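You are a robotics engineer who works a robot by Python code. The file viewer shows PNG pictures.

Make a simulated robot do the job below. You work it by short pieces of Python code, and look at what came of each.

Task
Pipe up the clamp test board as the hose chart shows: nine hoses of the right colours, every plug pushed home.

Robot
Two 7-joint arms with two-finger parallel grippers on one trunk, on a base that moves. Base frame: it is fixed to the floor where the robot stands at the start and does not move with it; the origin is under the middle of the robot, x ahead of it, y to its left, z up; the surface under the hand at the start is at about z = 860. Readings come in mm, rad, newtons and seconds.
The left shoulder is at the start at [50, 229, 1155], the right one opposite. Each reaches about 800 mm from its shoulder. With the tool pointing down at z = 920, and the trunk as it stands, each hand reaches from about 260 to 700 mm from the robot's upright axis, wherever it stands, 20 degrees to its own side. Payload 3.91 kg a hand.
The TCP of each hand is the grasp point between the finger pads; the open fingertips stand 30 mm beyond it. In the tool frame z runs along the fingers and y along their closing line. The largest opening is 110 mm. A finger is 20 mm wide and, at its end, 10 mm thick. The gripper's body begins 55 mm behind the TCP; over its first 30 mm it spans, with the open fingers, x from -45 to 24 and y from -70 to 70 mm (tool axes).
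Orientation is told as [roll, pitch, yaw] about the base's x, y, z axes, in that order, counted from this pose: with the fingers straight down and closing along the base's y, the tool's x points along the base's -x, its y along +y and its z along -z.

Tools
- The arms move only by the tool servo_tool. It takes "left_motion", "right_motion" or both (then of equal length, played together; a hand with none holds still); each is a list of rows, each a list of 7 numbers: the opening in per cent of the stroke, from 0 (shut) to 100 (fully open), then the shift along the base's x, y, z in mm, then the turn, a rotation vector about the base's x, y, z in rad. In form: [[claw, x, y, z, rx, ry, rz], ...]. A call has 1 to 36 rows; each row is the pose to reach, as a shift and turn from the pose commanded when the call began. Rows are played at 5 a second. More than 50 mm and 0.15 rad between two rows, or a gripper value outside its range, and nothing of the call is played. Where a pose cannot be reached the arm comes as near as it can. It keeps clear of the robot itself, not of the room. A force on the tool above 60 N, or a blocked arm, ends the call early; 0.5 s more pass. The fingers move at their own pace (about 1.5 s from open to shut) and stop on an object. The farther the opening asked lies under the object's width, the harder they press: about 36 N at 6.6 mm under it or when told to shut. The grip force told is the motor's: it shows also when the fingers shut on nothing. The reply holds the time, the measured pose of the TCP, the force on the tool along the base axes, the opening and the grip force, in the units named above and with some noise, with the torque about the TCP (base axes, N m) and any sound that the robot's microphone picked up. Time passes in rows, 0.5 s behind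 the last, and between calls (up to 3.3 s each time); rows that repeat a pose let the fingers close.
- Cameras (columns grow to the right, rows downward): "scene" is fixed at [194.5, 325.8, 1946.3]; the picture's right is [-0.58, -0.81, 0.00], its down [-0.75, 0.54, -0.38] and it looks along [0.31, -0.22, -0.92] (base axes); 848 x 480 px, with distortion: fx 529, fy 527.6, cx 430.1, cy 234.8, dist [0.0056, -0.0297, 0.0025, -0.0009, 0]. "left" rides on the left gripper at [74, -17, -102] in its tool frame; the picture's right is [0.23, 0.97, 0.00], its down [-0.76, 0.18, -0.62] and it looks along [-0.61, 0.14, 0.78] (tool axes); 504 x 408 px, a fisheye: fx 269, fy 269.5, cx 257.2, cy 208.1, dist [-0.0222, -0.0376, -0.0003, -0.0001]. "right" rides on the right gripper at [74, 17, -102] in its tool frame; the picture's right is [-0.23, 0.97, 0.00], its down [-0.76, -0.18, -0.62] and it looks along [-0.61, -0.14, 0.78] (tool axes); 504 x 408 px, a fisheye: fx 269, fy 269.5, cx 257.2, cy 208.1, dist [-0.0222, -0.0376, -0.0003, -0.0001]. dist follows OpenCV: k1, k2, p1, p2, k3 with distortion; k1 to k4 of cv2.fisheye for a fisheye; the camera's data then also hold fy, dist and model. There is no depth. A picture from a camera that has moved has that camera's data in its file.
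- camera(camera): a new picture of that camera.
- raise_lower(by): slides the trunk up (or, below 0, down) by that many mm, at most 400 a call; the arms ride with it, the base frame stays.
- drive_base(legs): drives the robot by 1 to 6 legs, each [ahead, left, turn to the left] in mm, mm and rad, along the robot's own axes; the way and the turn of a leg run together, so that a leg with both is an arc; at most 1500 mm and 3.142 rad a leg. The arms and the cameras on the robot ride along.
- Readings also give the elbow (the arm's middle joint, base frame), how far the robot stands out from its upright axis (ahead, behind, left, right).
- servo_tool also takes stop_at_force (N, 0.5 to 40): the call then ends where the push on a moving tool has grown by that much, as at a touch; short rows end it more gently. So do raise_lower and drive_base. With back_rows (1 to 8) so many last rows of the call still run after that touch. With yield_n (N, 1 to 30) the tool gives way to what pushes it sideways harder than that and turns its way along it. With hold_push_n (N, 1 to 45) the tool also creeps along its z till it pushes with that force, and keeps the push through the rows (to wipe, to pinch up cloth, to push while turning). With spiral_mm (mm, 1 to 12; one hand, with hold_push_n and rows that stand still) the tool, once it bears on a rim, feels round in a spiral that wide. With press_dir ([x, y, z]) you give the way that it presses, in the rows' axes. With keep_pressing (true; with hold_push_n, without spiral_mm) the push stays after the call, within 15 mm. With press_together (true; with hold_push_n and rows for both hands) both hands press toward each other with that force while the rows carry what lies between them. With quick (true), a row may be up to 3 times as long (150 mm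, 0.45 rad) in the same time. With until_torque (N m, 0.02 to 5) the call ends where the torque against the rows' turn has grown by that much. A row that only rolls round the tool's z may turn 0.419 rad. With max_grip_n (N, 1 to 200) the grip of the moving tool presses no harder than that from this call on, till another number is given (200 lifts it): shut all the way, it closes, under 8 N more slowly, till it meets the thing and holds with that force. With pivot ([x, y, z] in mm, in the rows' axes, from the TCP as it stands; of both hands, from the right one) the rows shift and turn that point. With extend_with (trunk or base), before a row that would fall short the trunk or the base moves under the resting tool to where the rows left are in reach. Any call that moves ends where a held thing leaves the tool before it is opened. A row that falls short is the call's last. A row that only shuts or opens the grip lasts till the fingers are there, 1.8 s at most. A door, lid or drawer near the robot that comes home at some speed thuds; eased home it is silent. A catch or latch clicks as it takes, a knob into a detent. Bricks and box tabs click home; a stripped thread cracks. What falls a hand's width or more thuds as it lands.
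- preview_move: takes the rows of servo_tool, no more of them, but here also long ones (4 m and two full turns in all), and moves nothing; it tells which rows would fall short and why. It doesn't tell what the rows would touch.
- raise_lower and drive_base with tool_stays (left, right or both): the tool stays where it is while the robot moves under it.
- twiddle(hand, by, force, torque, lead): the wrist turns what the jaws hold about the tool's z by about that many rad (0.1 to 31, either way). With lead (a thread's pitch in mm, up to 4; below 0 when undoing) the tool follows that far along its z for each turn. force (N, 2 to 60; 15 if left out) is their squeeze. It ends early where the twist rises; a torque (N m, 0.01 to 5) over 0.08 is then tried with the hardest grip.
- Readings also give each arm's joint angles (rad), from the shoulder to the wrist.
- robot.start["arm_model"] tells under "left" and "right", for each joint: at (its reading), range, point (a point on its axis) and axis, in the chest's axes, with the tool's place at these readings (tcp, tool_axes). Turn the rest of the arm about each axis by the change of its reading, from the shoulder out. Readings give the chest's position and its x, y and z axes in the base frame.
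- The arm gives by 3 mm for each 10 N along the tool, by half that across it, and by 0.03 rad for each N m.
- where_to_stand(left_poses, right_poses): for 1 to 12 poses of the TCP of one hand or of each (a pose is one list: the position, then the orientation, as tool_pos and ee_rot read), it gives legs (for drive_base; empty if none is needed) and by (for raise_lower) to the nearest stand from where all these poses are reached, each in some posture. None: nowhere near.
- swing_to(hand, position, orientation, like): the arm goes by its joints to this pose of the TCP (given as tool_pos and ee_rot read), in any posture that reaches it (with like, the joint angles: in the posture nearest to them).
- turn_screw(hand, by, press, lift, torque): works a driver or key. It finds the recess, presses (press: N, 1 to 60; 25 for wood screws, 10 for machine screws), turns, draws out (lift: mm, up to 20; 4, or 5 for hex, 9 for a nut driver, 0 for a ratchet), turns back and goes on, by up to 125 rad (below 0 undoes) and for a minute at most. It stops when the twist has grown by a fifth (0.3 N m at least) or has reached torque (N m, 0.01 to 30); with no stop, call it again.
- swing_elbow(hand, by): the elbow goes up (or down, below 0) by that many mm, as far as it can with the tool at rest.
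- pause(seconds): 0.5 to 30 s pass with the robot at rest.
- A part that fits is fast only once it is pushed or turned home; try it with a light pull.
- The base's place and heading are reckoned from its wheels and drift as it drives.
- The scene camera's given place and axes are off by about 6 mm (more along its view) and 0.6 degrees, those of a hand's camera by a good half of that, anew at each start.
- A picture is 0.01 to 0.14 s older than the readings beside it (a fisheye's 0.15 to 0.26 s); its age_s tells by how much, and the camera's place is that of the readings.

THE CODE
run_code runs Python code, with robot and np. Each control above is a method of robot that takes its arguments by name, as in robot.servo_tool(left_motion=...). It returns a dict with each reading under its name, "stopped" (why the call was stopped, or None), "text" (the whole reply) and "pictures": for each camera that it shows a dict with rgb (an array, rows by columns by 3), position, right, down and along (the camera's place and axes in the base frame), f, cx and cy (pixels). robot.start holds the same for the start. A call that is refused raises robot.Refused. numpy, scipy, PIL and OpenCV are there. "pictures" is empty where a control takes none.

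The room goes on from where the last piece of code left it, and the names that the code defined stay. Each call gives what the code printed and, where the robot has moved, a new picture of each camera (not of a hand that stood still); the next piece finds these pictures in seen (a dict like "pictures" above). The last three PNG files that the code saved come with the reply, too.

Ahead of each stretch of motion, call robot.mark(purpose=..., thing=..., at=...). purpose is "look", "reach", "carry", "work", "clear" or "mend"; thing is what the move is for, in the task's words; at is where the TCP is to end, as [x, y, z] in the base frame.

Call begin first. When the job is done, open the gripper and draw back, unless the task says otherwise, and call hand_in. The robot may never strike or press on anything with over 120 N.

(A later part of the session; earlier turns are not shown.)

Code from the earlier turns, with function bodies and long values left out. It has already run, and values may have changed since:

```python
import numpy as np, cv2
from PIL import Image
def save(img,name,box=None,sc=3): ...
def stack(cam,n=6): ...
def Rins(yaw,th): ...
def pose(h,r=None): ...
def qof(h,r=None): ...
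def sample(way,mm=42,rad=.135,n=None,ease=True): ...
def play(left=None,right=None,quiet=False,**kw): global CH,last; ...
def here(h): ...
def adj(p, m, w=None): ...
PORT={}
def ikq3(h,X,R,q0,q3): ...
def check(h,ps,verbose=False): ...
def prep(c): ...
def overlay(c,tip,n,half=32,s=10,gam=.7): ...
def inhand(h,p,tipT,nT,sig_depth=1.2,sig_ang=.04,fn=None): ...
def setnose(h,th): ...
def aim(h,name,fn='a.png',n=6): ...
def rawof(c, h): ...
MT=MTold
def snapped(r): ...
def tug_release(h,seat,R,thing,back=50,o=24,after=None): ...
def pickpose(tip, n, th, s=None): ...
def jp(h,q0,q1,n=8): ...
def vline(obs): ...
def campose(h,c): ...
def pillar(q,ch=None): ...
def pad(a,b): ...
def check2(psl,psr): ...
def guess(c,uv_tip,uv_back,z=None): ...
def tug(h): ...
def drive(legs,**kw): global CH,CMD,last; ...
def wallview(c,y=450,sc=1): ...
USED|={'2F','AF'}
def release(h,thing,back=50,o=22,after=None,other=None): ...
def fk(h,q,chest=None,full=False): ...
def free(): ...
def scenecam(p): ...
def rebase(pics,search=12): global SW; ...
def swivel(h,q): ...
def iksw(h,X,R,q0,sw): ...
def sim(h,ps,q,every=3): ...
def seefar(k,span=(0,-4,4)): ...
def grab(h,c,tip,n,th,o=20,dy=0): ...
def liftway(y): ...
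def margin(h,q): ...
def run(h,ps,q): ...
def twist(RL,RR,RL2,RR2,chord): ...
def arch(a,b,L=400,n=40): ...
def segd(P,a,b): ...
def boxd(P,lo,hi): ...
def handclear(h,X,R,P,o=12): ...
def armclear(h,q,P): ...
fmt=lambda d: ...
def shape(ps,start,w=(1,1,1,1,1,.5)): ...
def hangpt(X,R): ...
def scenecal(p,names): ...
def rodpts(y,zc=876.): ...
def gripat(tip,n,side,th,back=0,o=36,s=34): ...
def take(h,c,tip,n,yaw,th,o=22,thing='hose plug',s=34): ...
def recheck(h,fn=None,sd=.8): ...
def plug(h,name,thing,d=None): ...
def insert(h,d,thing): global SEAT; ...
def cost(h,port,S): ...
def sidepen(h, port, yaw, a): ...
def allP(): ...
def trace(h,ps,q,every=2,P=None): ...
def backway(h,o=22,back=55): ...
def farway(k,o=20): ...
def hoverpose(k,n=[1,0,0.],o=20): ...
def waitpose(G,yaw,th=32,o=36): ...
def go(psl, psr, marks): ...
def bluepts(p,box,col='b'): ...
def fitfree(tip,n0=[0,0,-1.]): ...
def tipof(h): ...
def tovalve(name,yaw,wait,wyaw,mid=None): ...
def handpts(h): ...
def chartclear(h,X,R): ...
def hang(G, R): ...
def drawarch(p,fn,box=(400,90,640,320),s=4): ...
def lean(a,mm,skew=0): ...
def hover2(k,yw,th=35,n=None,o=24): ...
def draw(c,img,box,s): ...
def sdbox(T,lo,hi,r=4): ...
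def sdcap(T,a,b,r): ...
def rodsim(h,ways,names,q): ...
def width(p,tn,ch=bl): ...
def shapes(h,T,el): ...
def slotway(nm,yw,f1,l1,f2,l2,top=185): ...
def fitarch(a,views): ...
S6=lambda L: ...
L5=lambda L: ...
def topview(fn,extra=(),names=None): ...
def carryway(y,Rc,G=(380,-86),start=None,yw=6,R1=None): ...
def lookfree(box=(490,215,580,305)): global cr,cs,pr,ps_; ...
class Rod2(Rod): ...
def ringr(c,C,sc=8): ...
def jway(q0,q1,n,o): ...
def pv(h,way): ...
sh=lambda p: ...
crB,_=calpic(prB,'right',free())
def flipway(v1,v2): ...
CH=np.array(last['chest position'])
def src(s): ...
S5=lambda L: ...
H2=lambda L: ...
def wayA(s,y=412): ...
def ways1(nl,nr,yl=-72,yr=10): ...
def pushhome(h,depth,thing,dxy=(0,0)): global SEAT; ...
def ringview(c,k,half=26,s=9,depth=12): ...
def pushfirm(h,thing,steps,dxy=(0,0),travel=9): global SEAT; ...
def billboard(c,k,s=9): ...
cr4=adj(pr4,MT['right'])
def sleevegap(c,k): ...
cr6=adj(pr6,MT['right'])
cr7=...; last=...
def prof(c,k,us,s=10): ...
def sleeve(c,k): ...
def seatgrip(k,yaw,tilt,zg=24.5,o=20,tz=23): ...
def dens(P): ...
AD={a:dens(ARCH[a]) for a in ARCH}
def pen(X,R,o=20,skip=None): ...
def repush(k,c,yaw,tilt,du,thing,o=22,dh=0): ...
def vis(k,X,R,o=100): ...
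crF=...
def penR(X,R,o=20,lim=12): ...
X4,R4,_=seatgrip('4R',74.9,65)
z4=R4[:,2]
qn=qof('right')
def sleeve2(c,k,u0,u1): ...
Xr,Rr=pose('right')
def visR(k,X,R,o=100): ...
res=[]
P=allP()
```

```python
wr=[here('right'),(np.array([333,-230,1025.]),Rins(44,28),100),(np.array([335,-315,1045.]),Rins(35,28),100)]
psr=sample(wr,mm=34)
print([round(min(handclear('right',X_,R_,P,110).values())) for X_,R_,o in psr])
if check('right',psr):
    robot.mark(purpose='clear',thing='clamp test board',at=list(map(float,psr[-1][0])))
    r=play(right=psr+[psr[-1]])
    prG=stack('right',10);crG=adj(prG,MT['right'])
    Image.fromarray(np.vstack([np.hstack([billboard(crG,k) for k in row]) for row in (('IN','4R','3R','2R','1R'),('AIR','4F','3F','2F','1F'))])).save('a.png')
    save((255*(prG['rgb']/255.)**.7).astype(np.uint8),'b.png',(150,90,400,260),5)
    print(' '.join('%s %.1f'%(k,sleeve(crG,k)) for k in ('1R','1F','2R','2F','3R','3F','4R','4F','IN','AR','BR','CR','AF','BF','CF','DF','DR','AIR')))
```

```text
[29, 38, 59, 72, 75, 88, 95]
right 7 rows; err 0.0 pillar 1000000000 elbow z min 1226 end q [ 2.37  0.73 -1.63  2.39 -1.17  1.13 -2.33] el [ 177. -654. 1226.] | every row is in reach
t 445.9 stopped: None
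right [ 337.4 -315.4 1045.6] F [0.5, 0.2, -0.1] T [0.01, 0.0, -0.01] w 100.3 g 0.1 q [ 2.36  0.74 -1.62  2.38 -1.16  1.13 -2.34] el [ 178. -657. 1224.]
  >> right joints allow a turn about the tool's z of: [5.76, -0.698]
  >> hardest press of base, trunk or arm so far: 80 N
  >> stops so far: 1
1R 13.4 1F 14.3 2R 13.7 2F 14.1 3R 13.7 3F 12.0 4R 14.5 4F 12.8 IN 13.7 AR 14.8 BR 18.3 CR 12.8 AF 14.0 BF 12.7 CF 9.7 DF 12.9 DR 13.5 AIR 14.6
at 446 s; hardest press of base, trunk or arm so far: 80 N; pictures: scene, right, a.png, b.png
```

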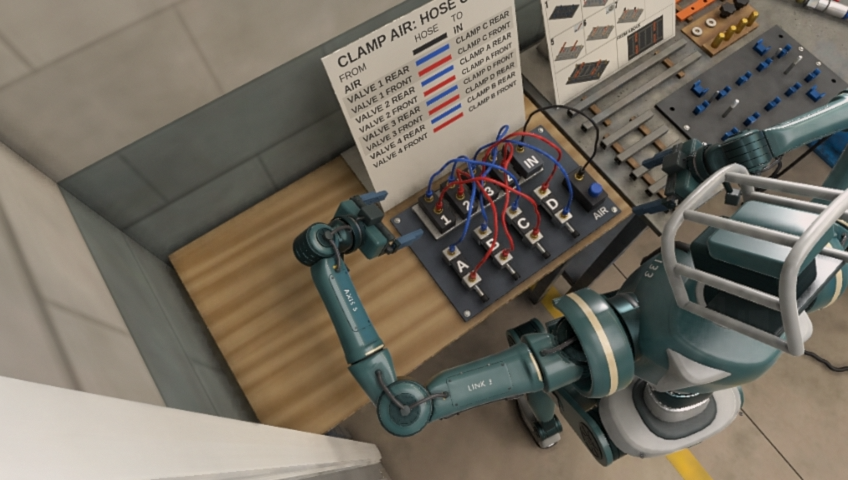

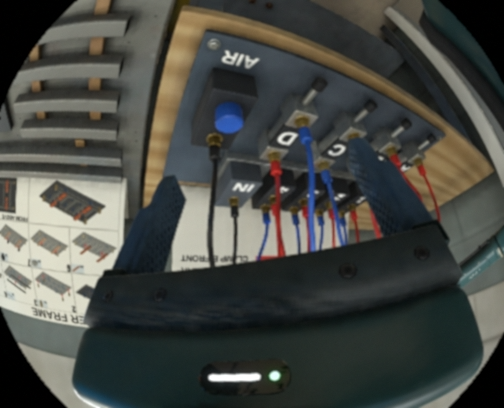

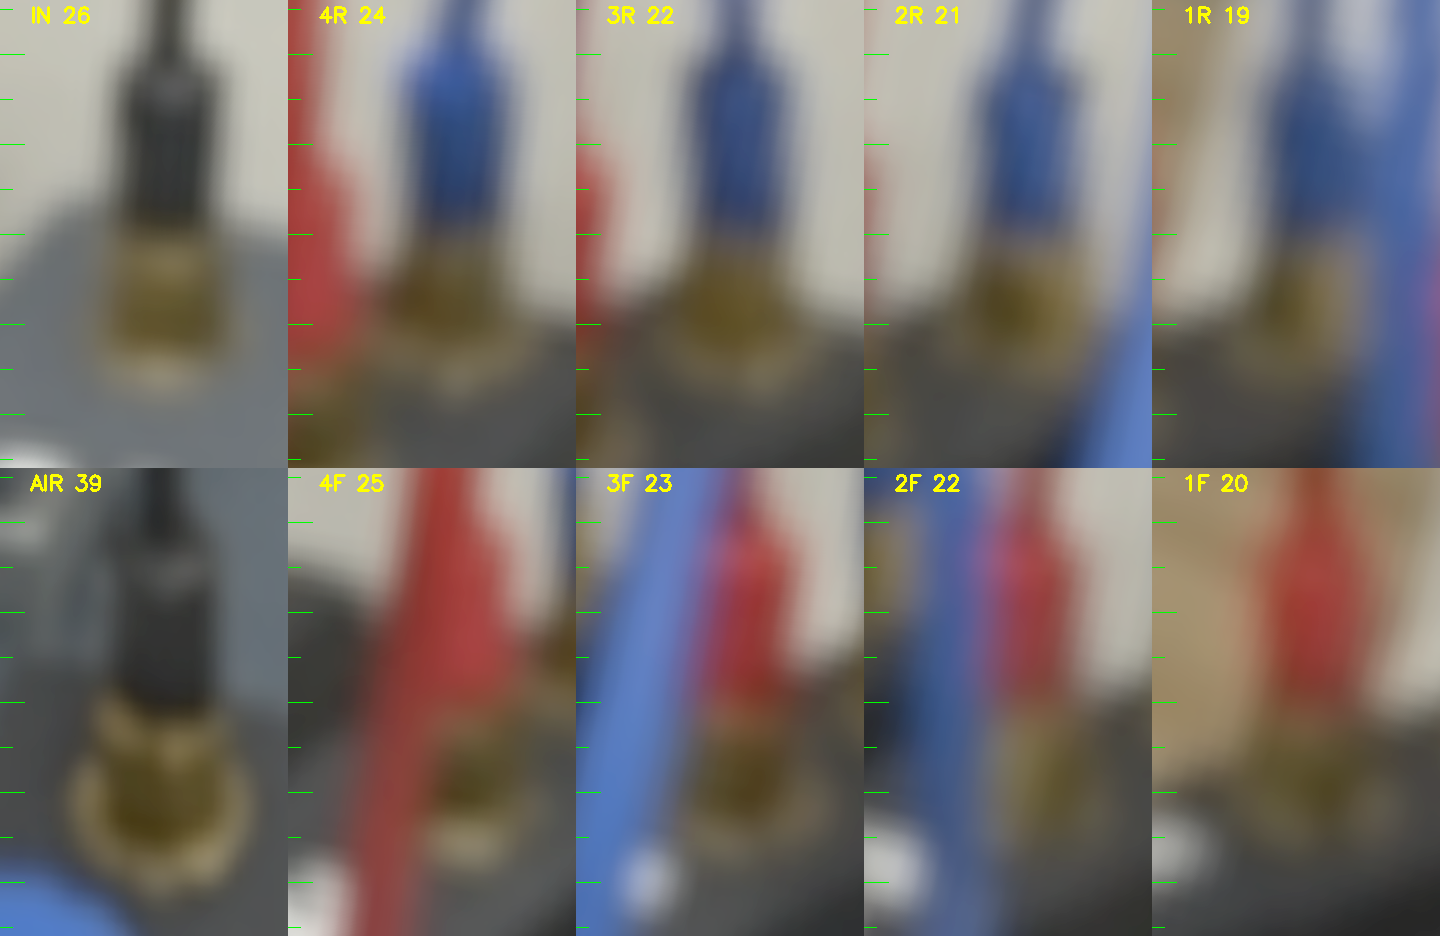

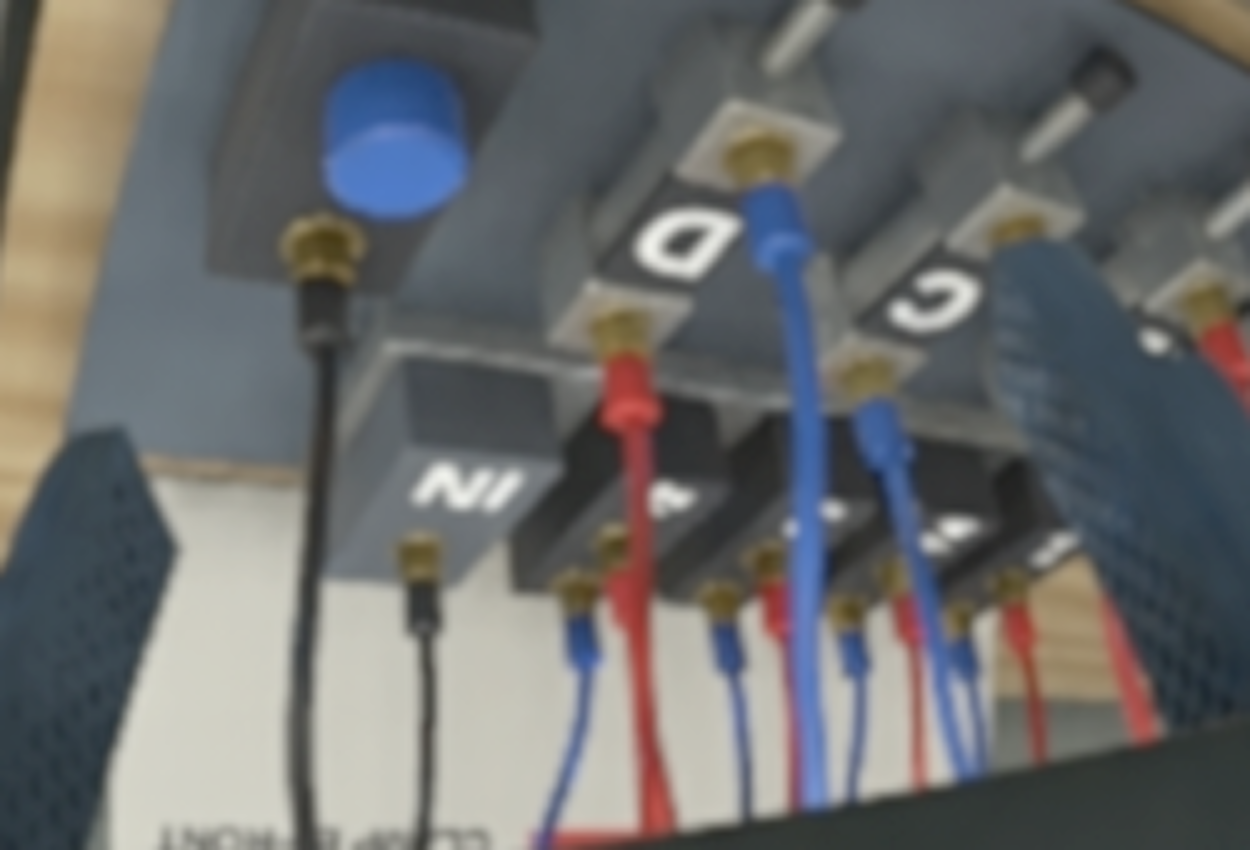

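```python
psG=stack('scene',6);s0=robot.start['pictures']['scene']['rgb']
save(np.vstack([s0,psG['rgb']]),'a.png',None,1.5)
save(psG['rgb'],'b.png',(315,0,535,200),5)
print(last['left_gripper_width'],last['right_gripper_width'],last['left_ft_force'],last['right_ft_force'],sorted(USED),len(USED))
```

```text
100.0 100.3 [0.3, 0.2, 0.9] [0.5, 0.2, -0.1] ['1F', '1R', '2F', '2R', '3F', '3R', '4F', '4R', 'AF', 'AIR', 'AR', 'BF', 'BR', 'CF', 'CR', 'DF', 'DR', 'IN'] 18
at 446 s; hardest press of base, trunk or arm so far: 80 N; pictures: a.png, b.png
```

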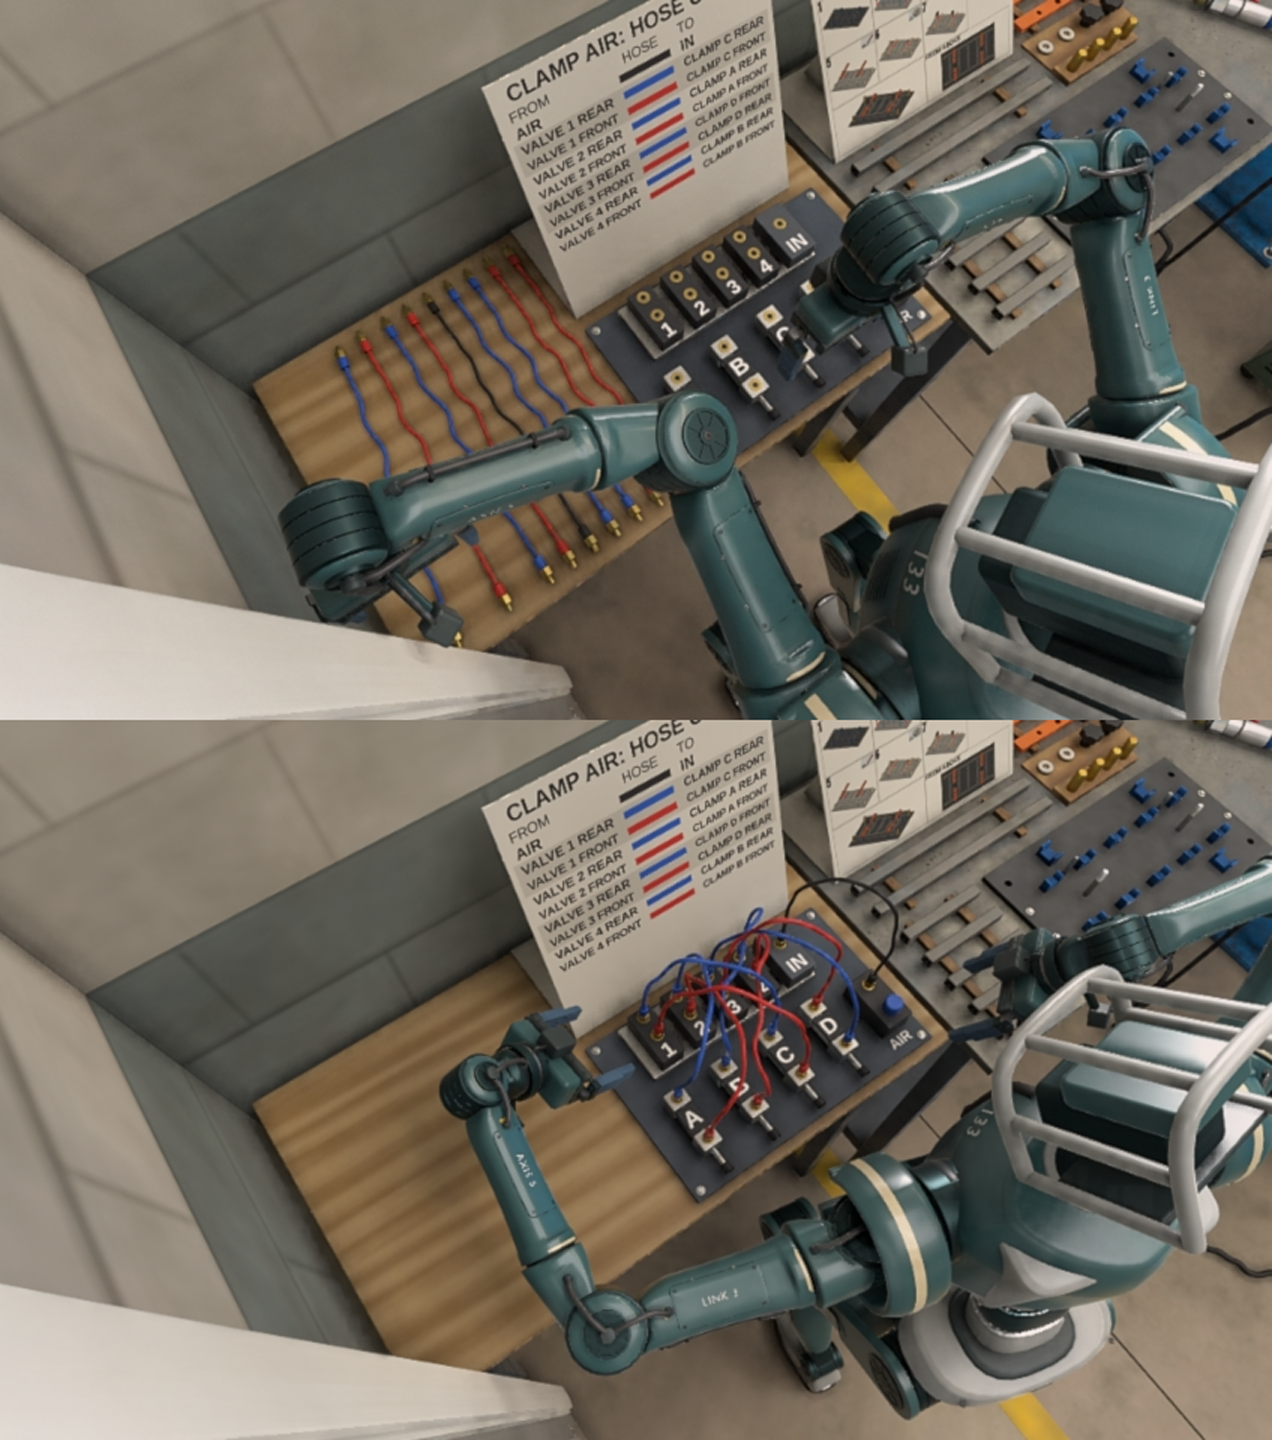

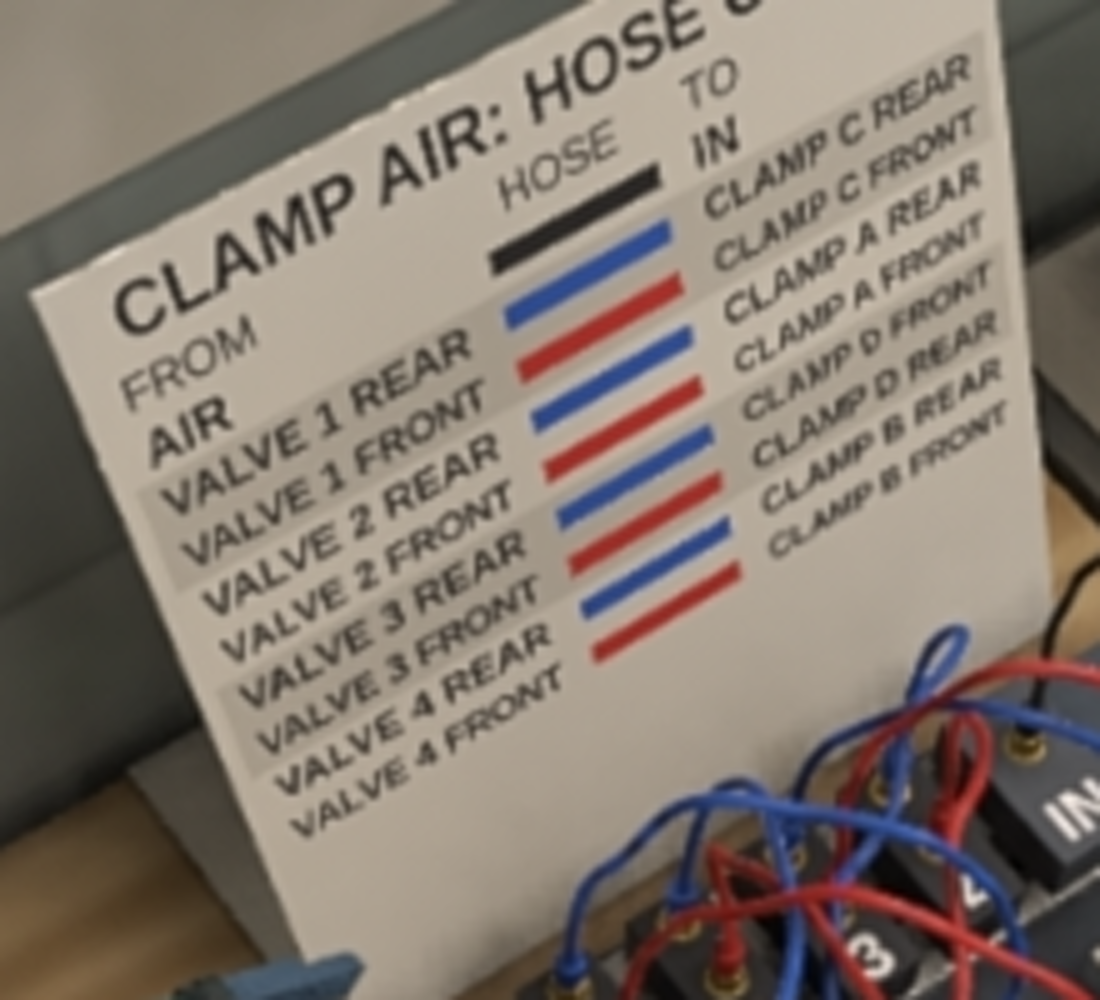

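Request:
hand_in()

```text
Handed in.
```

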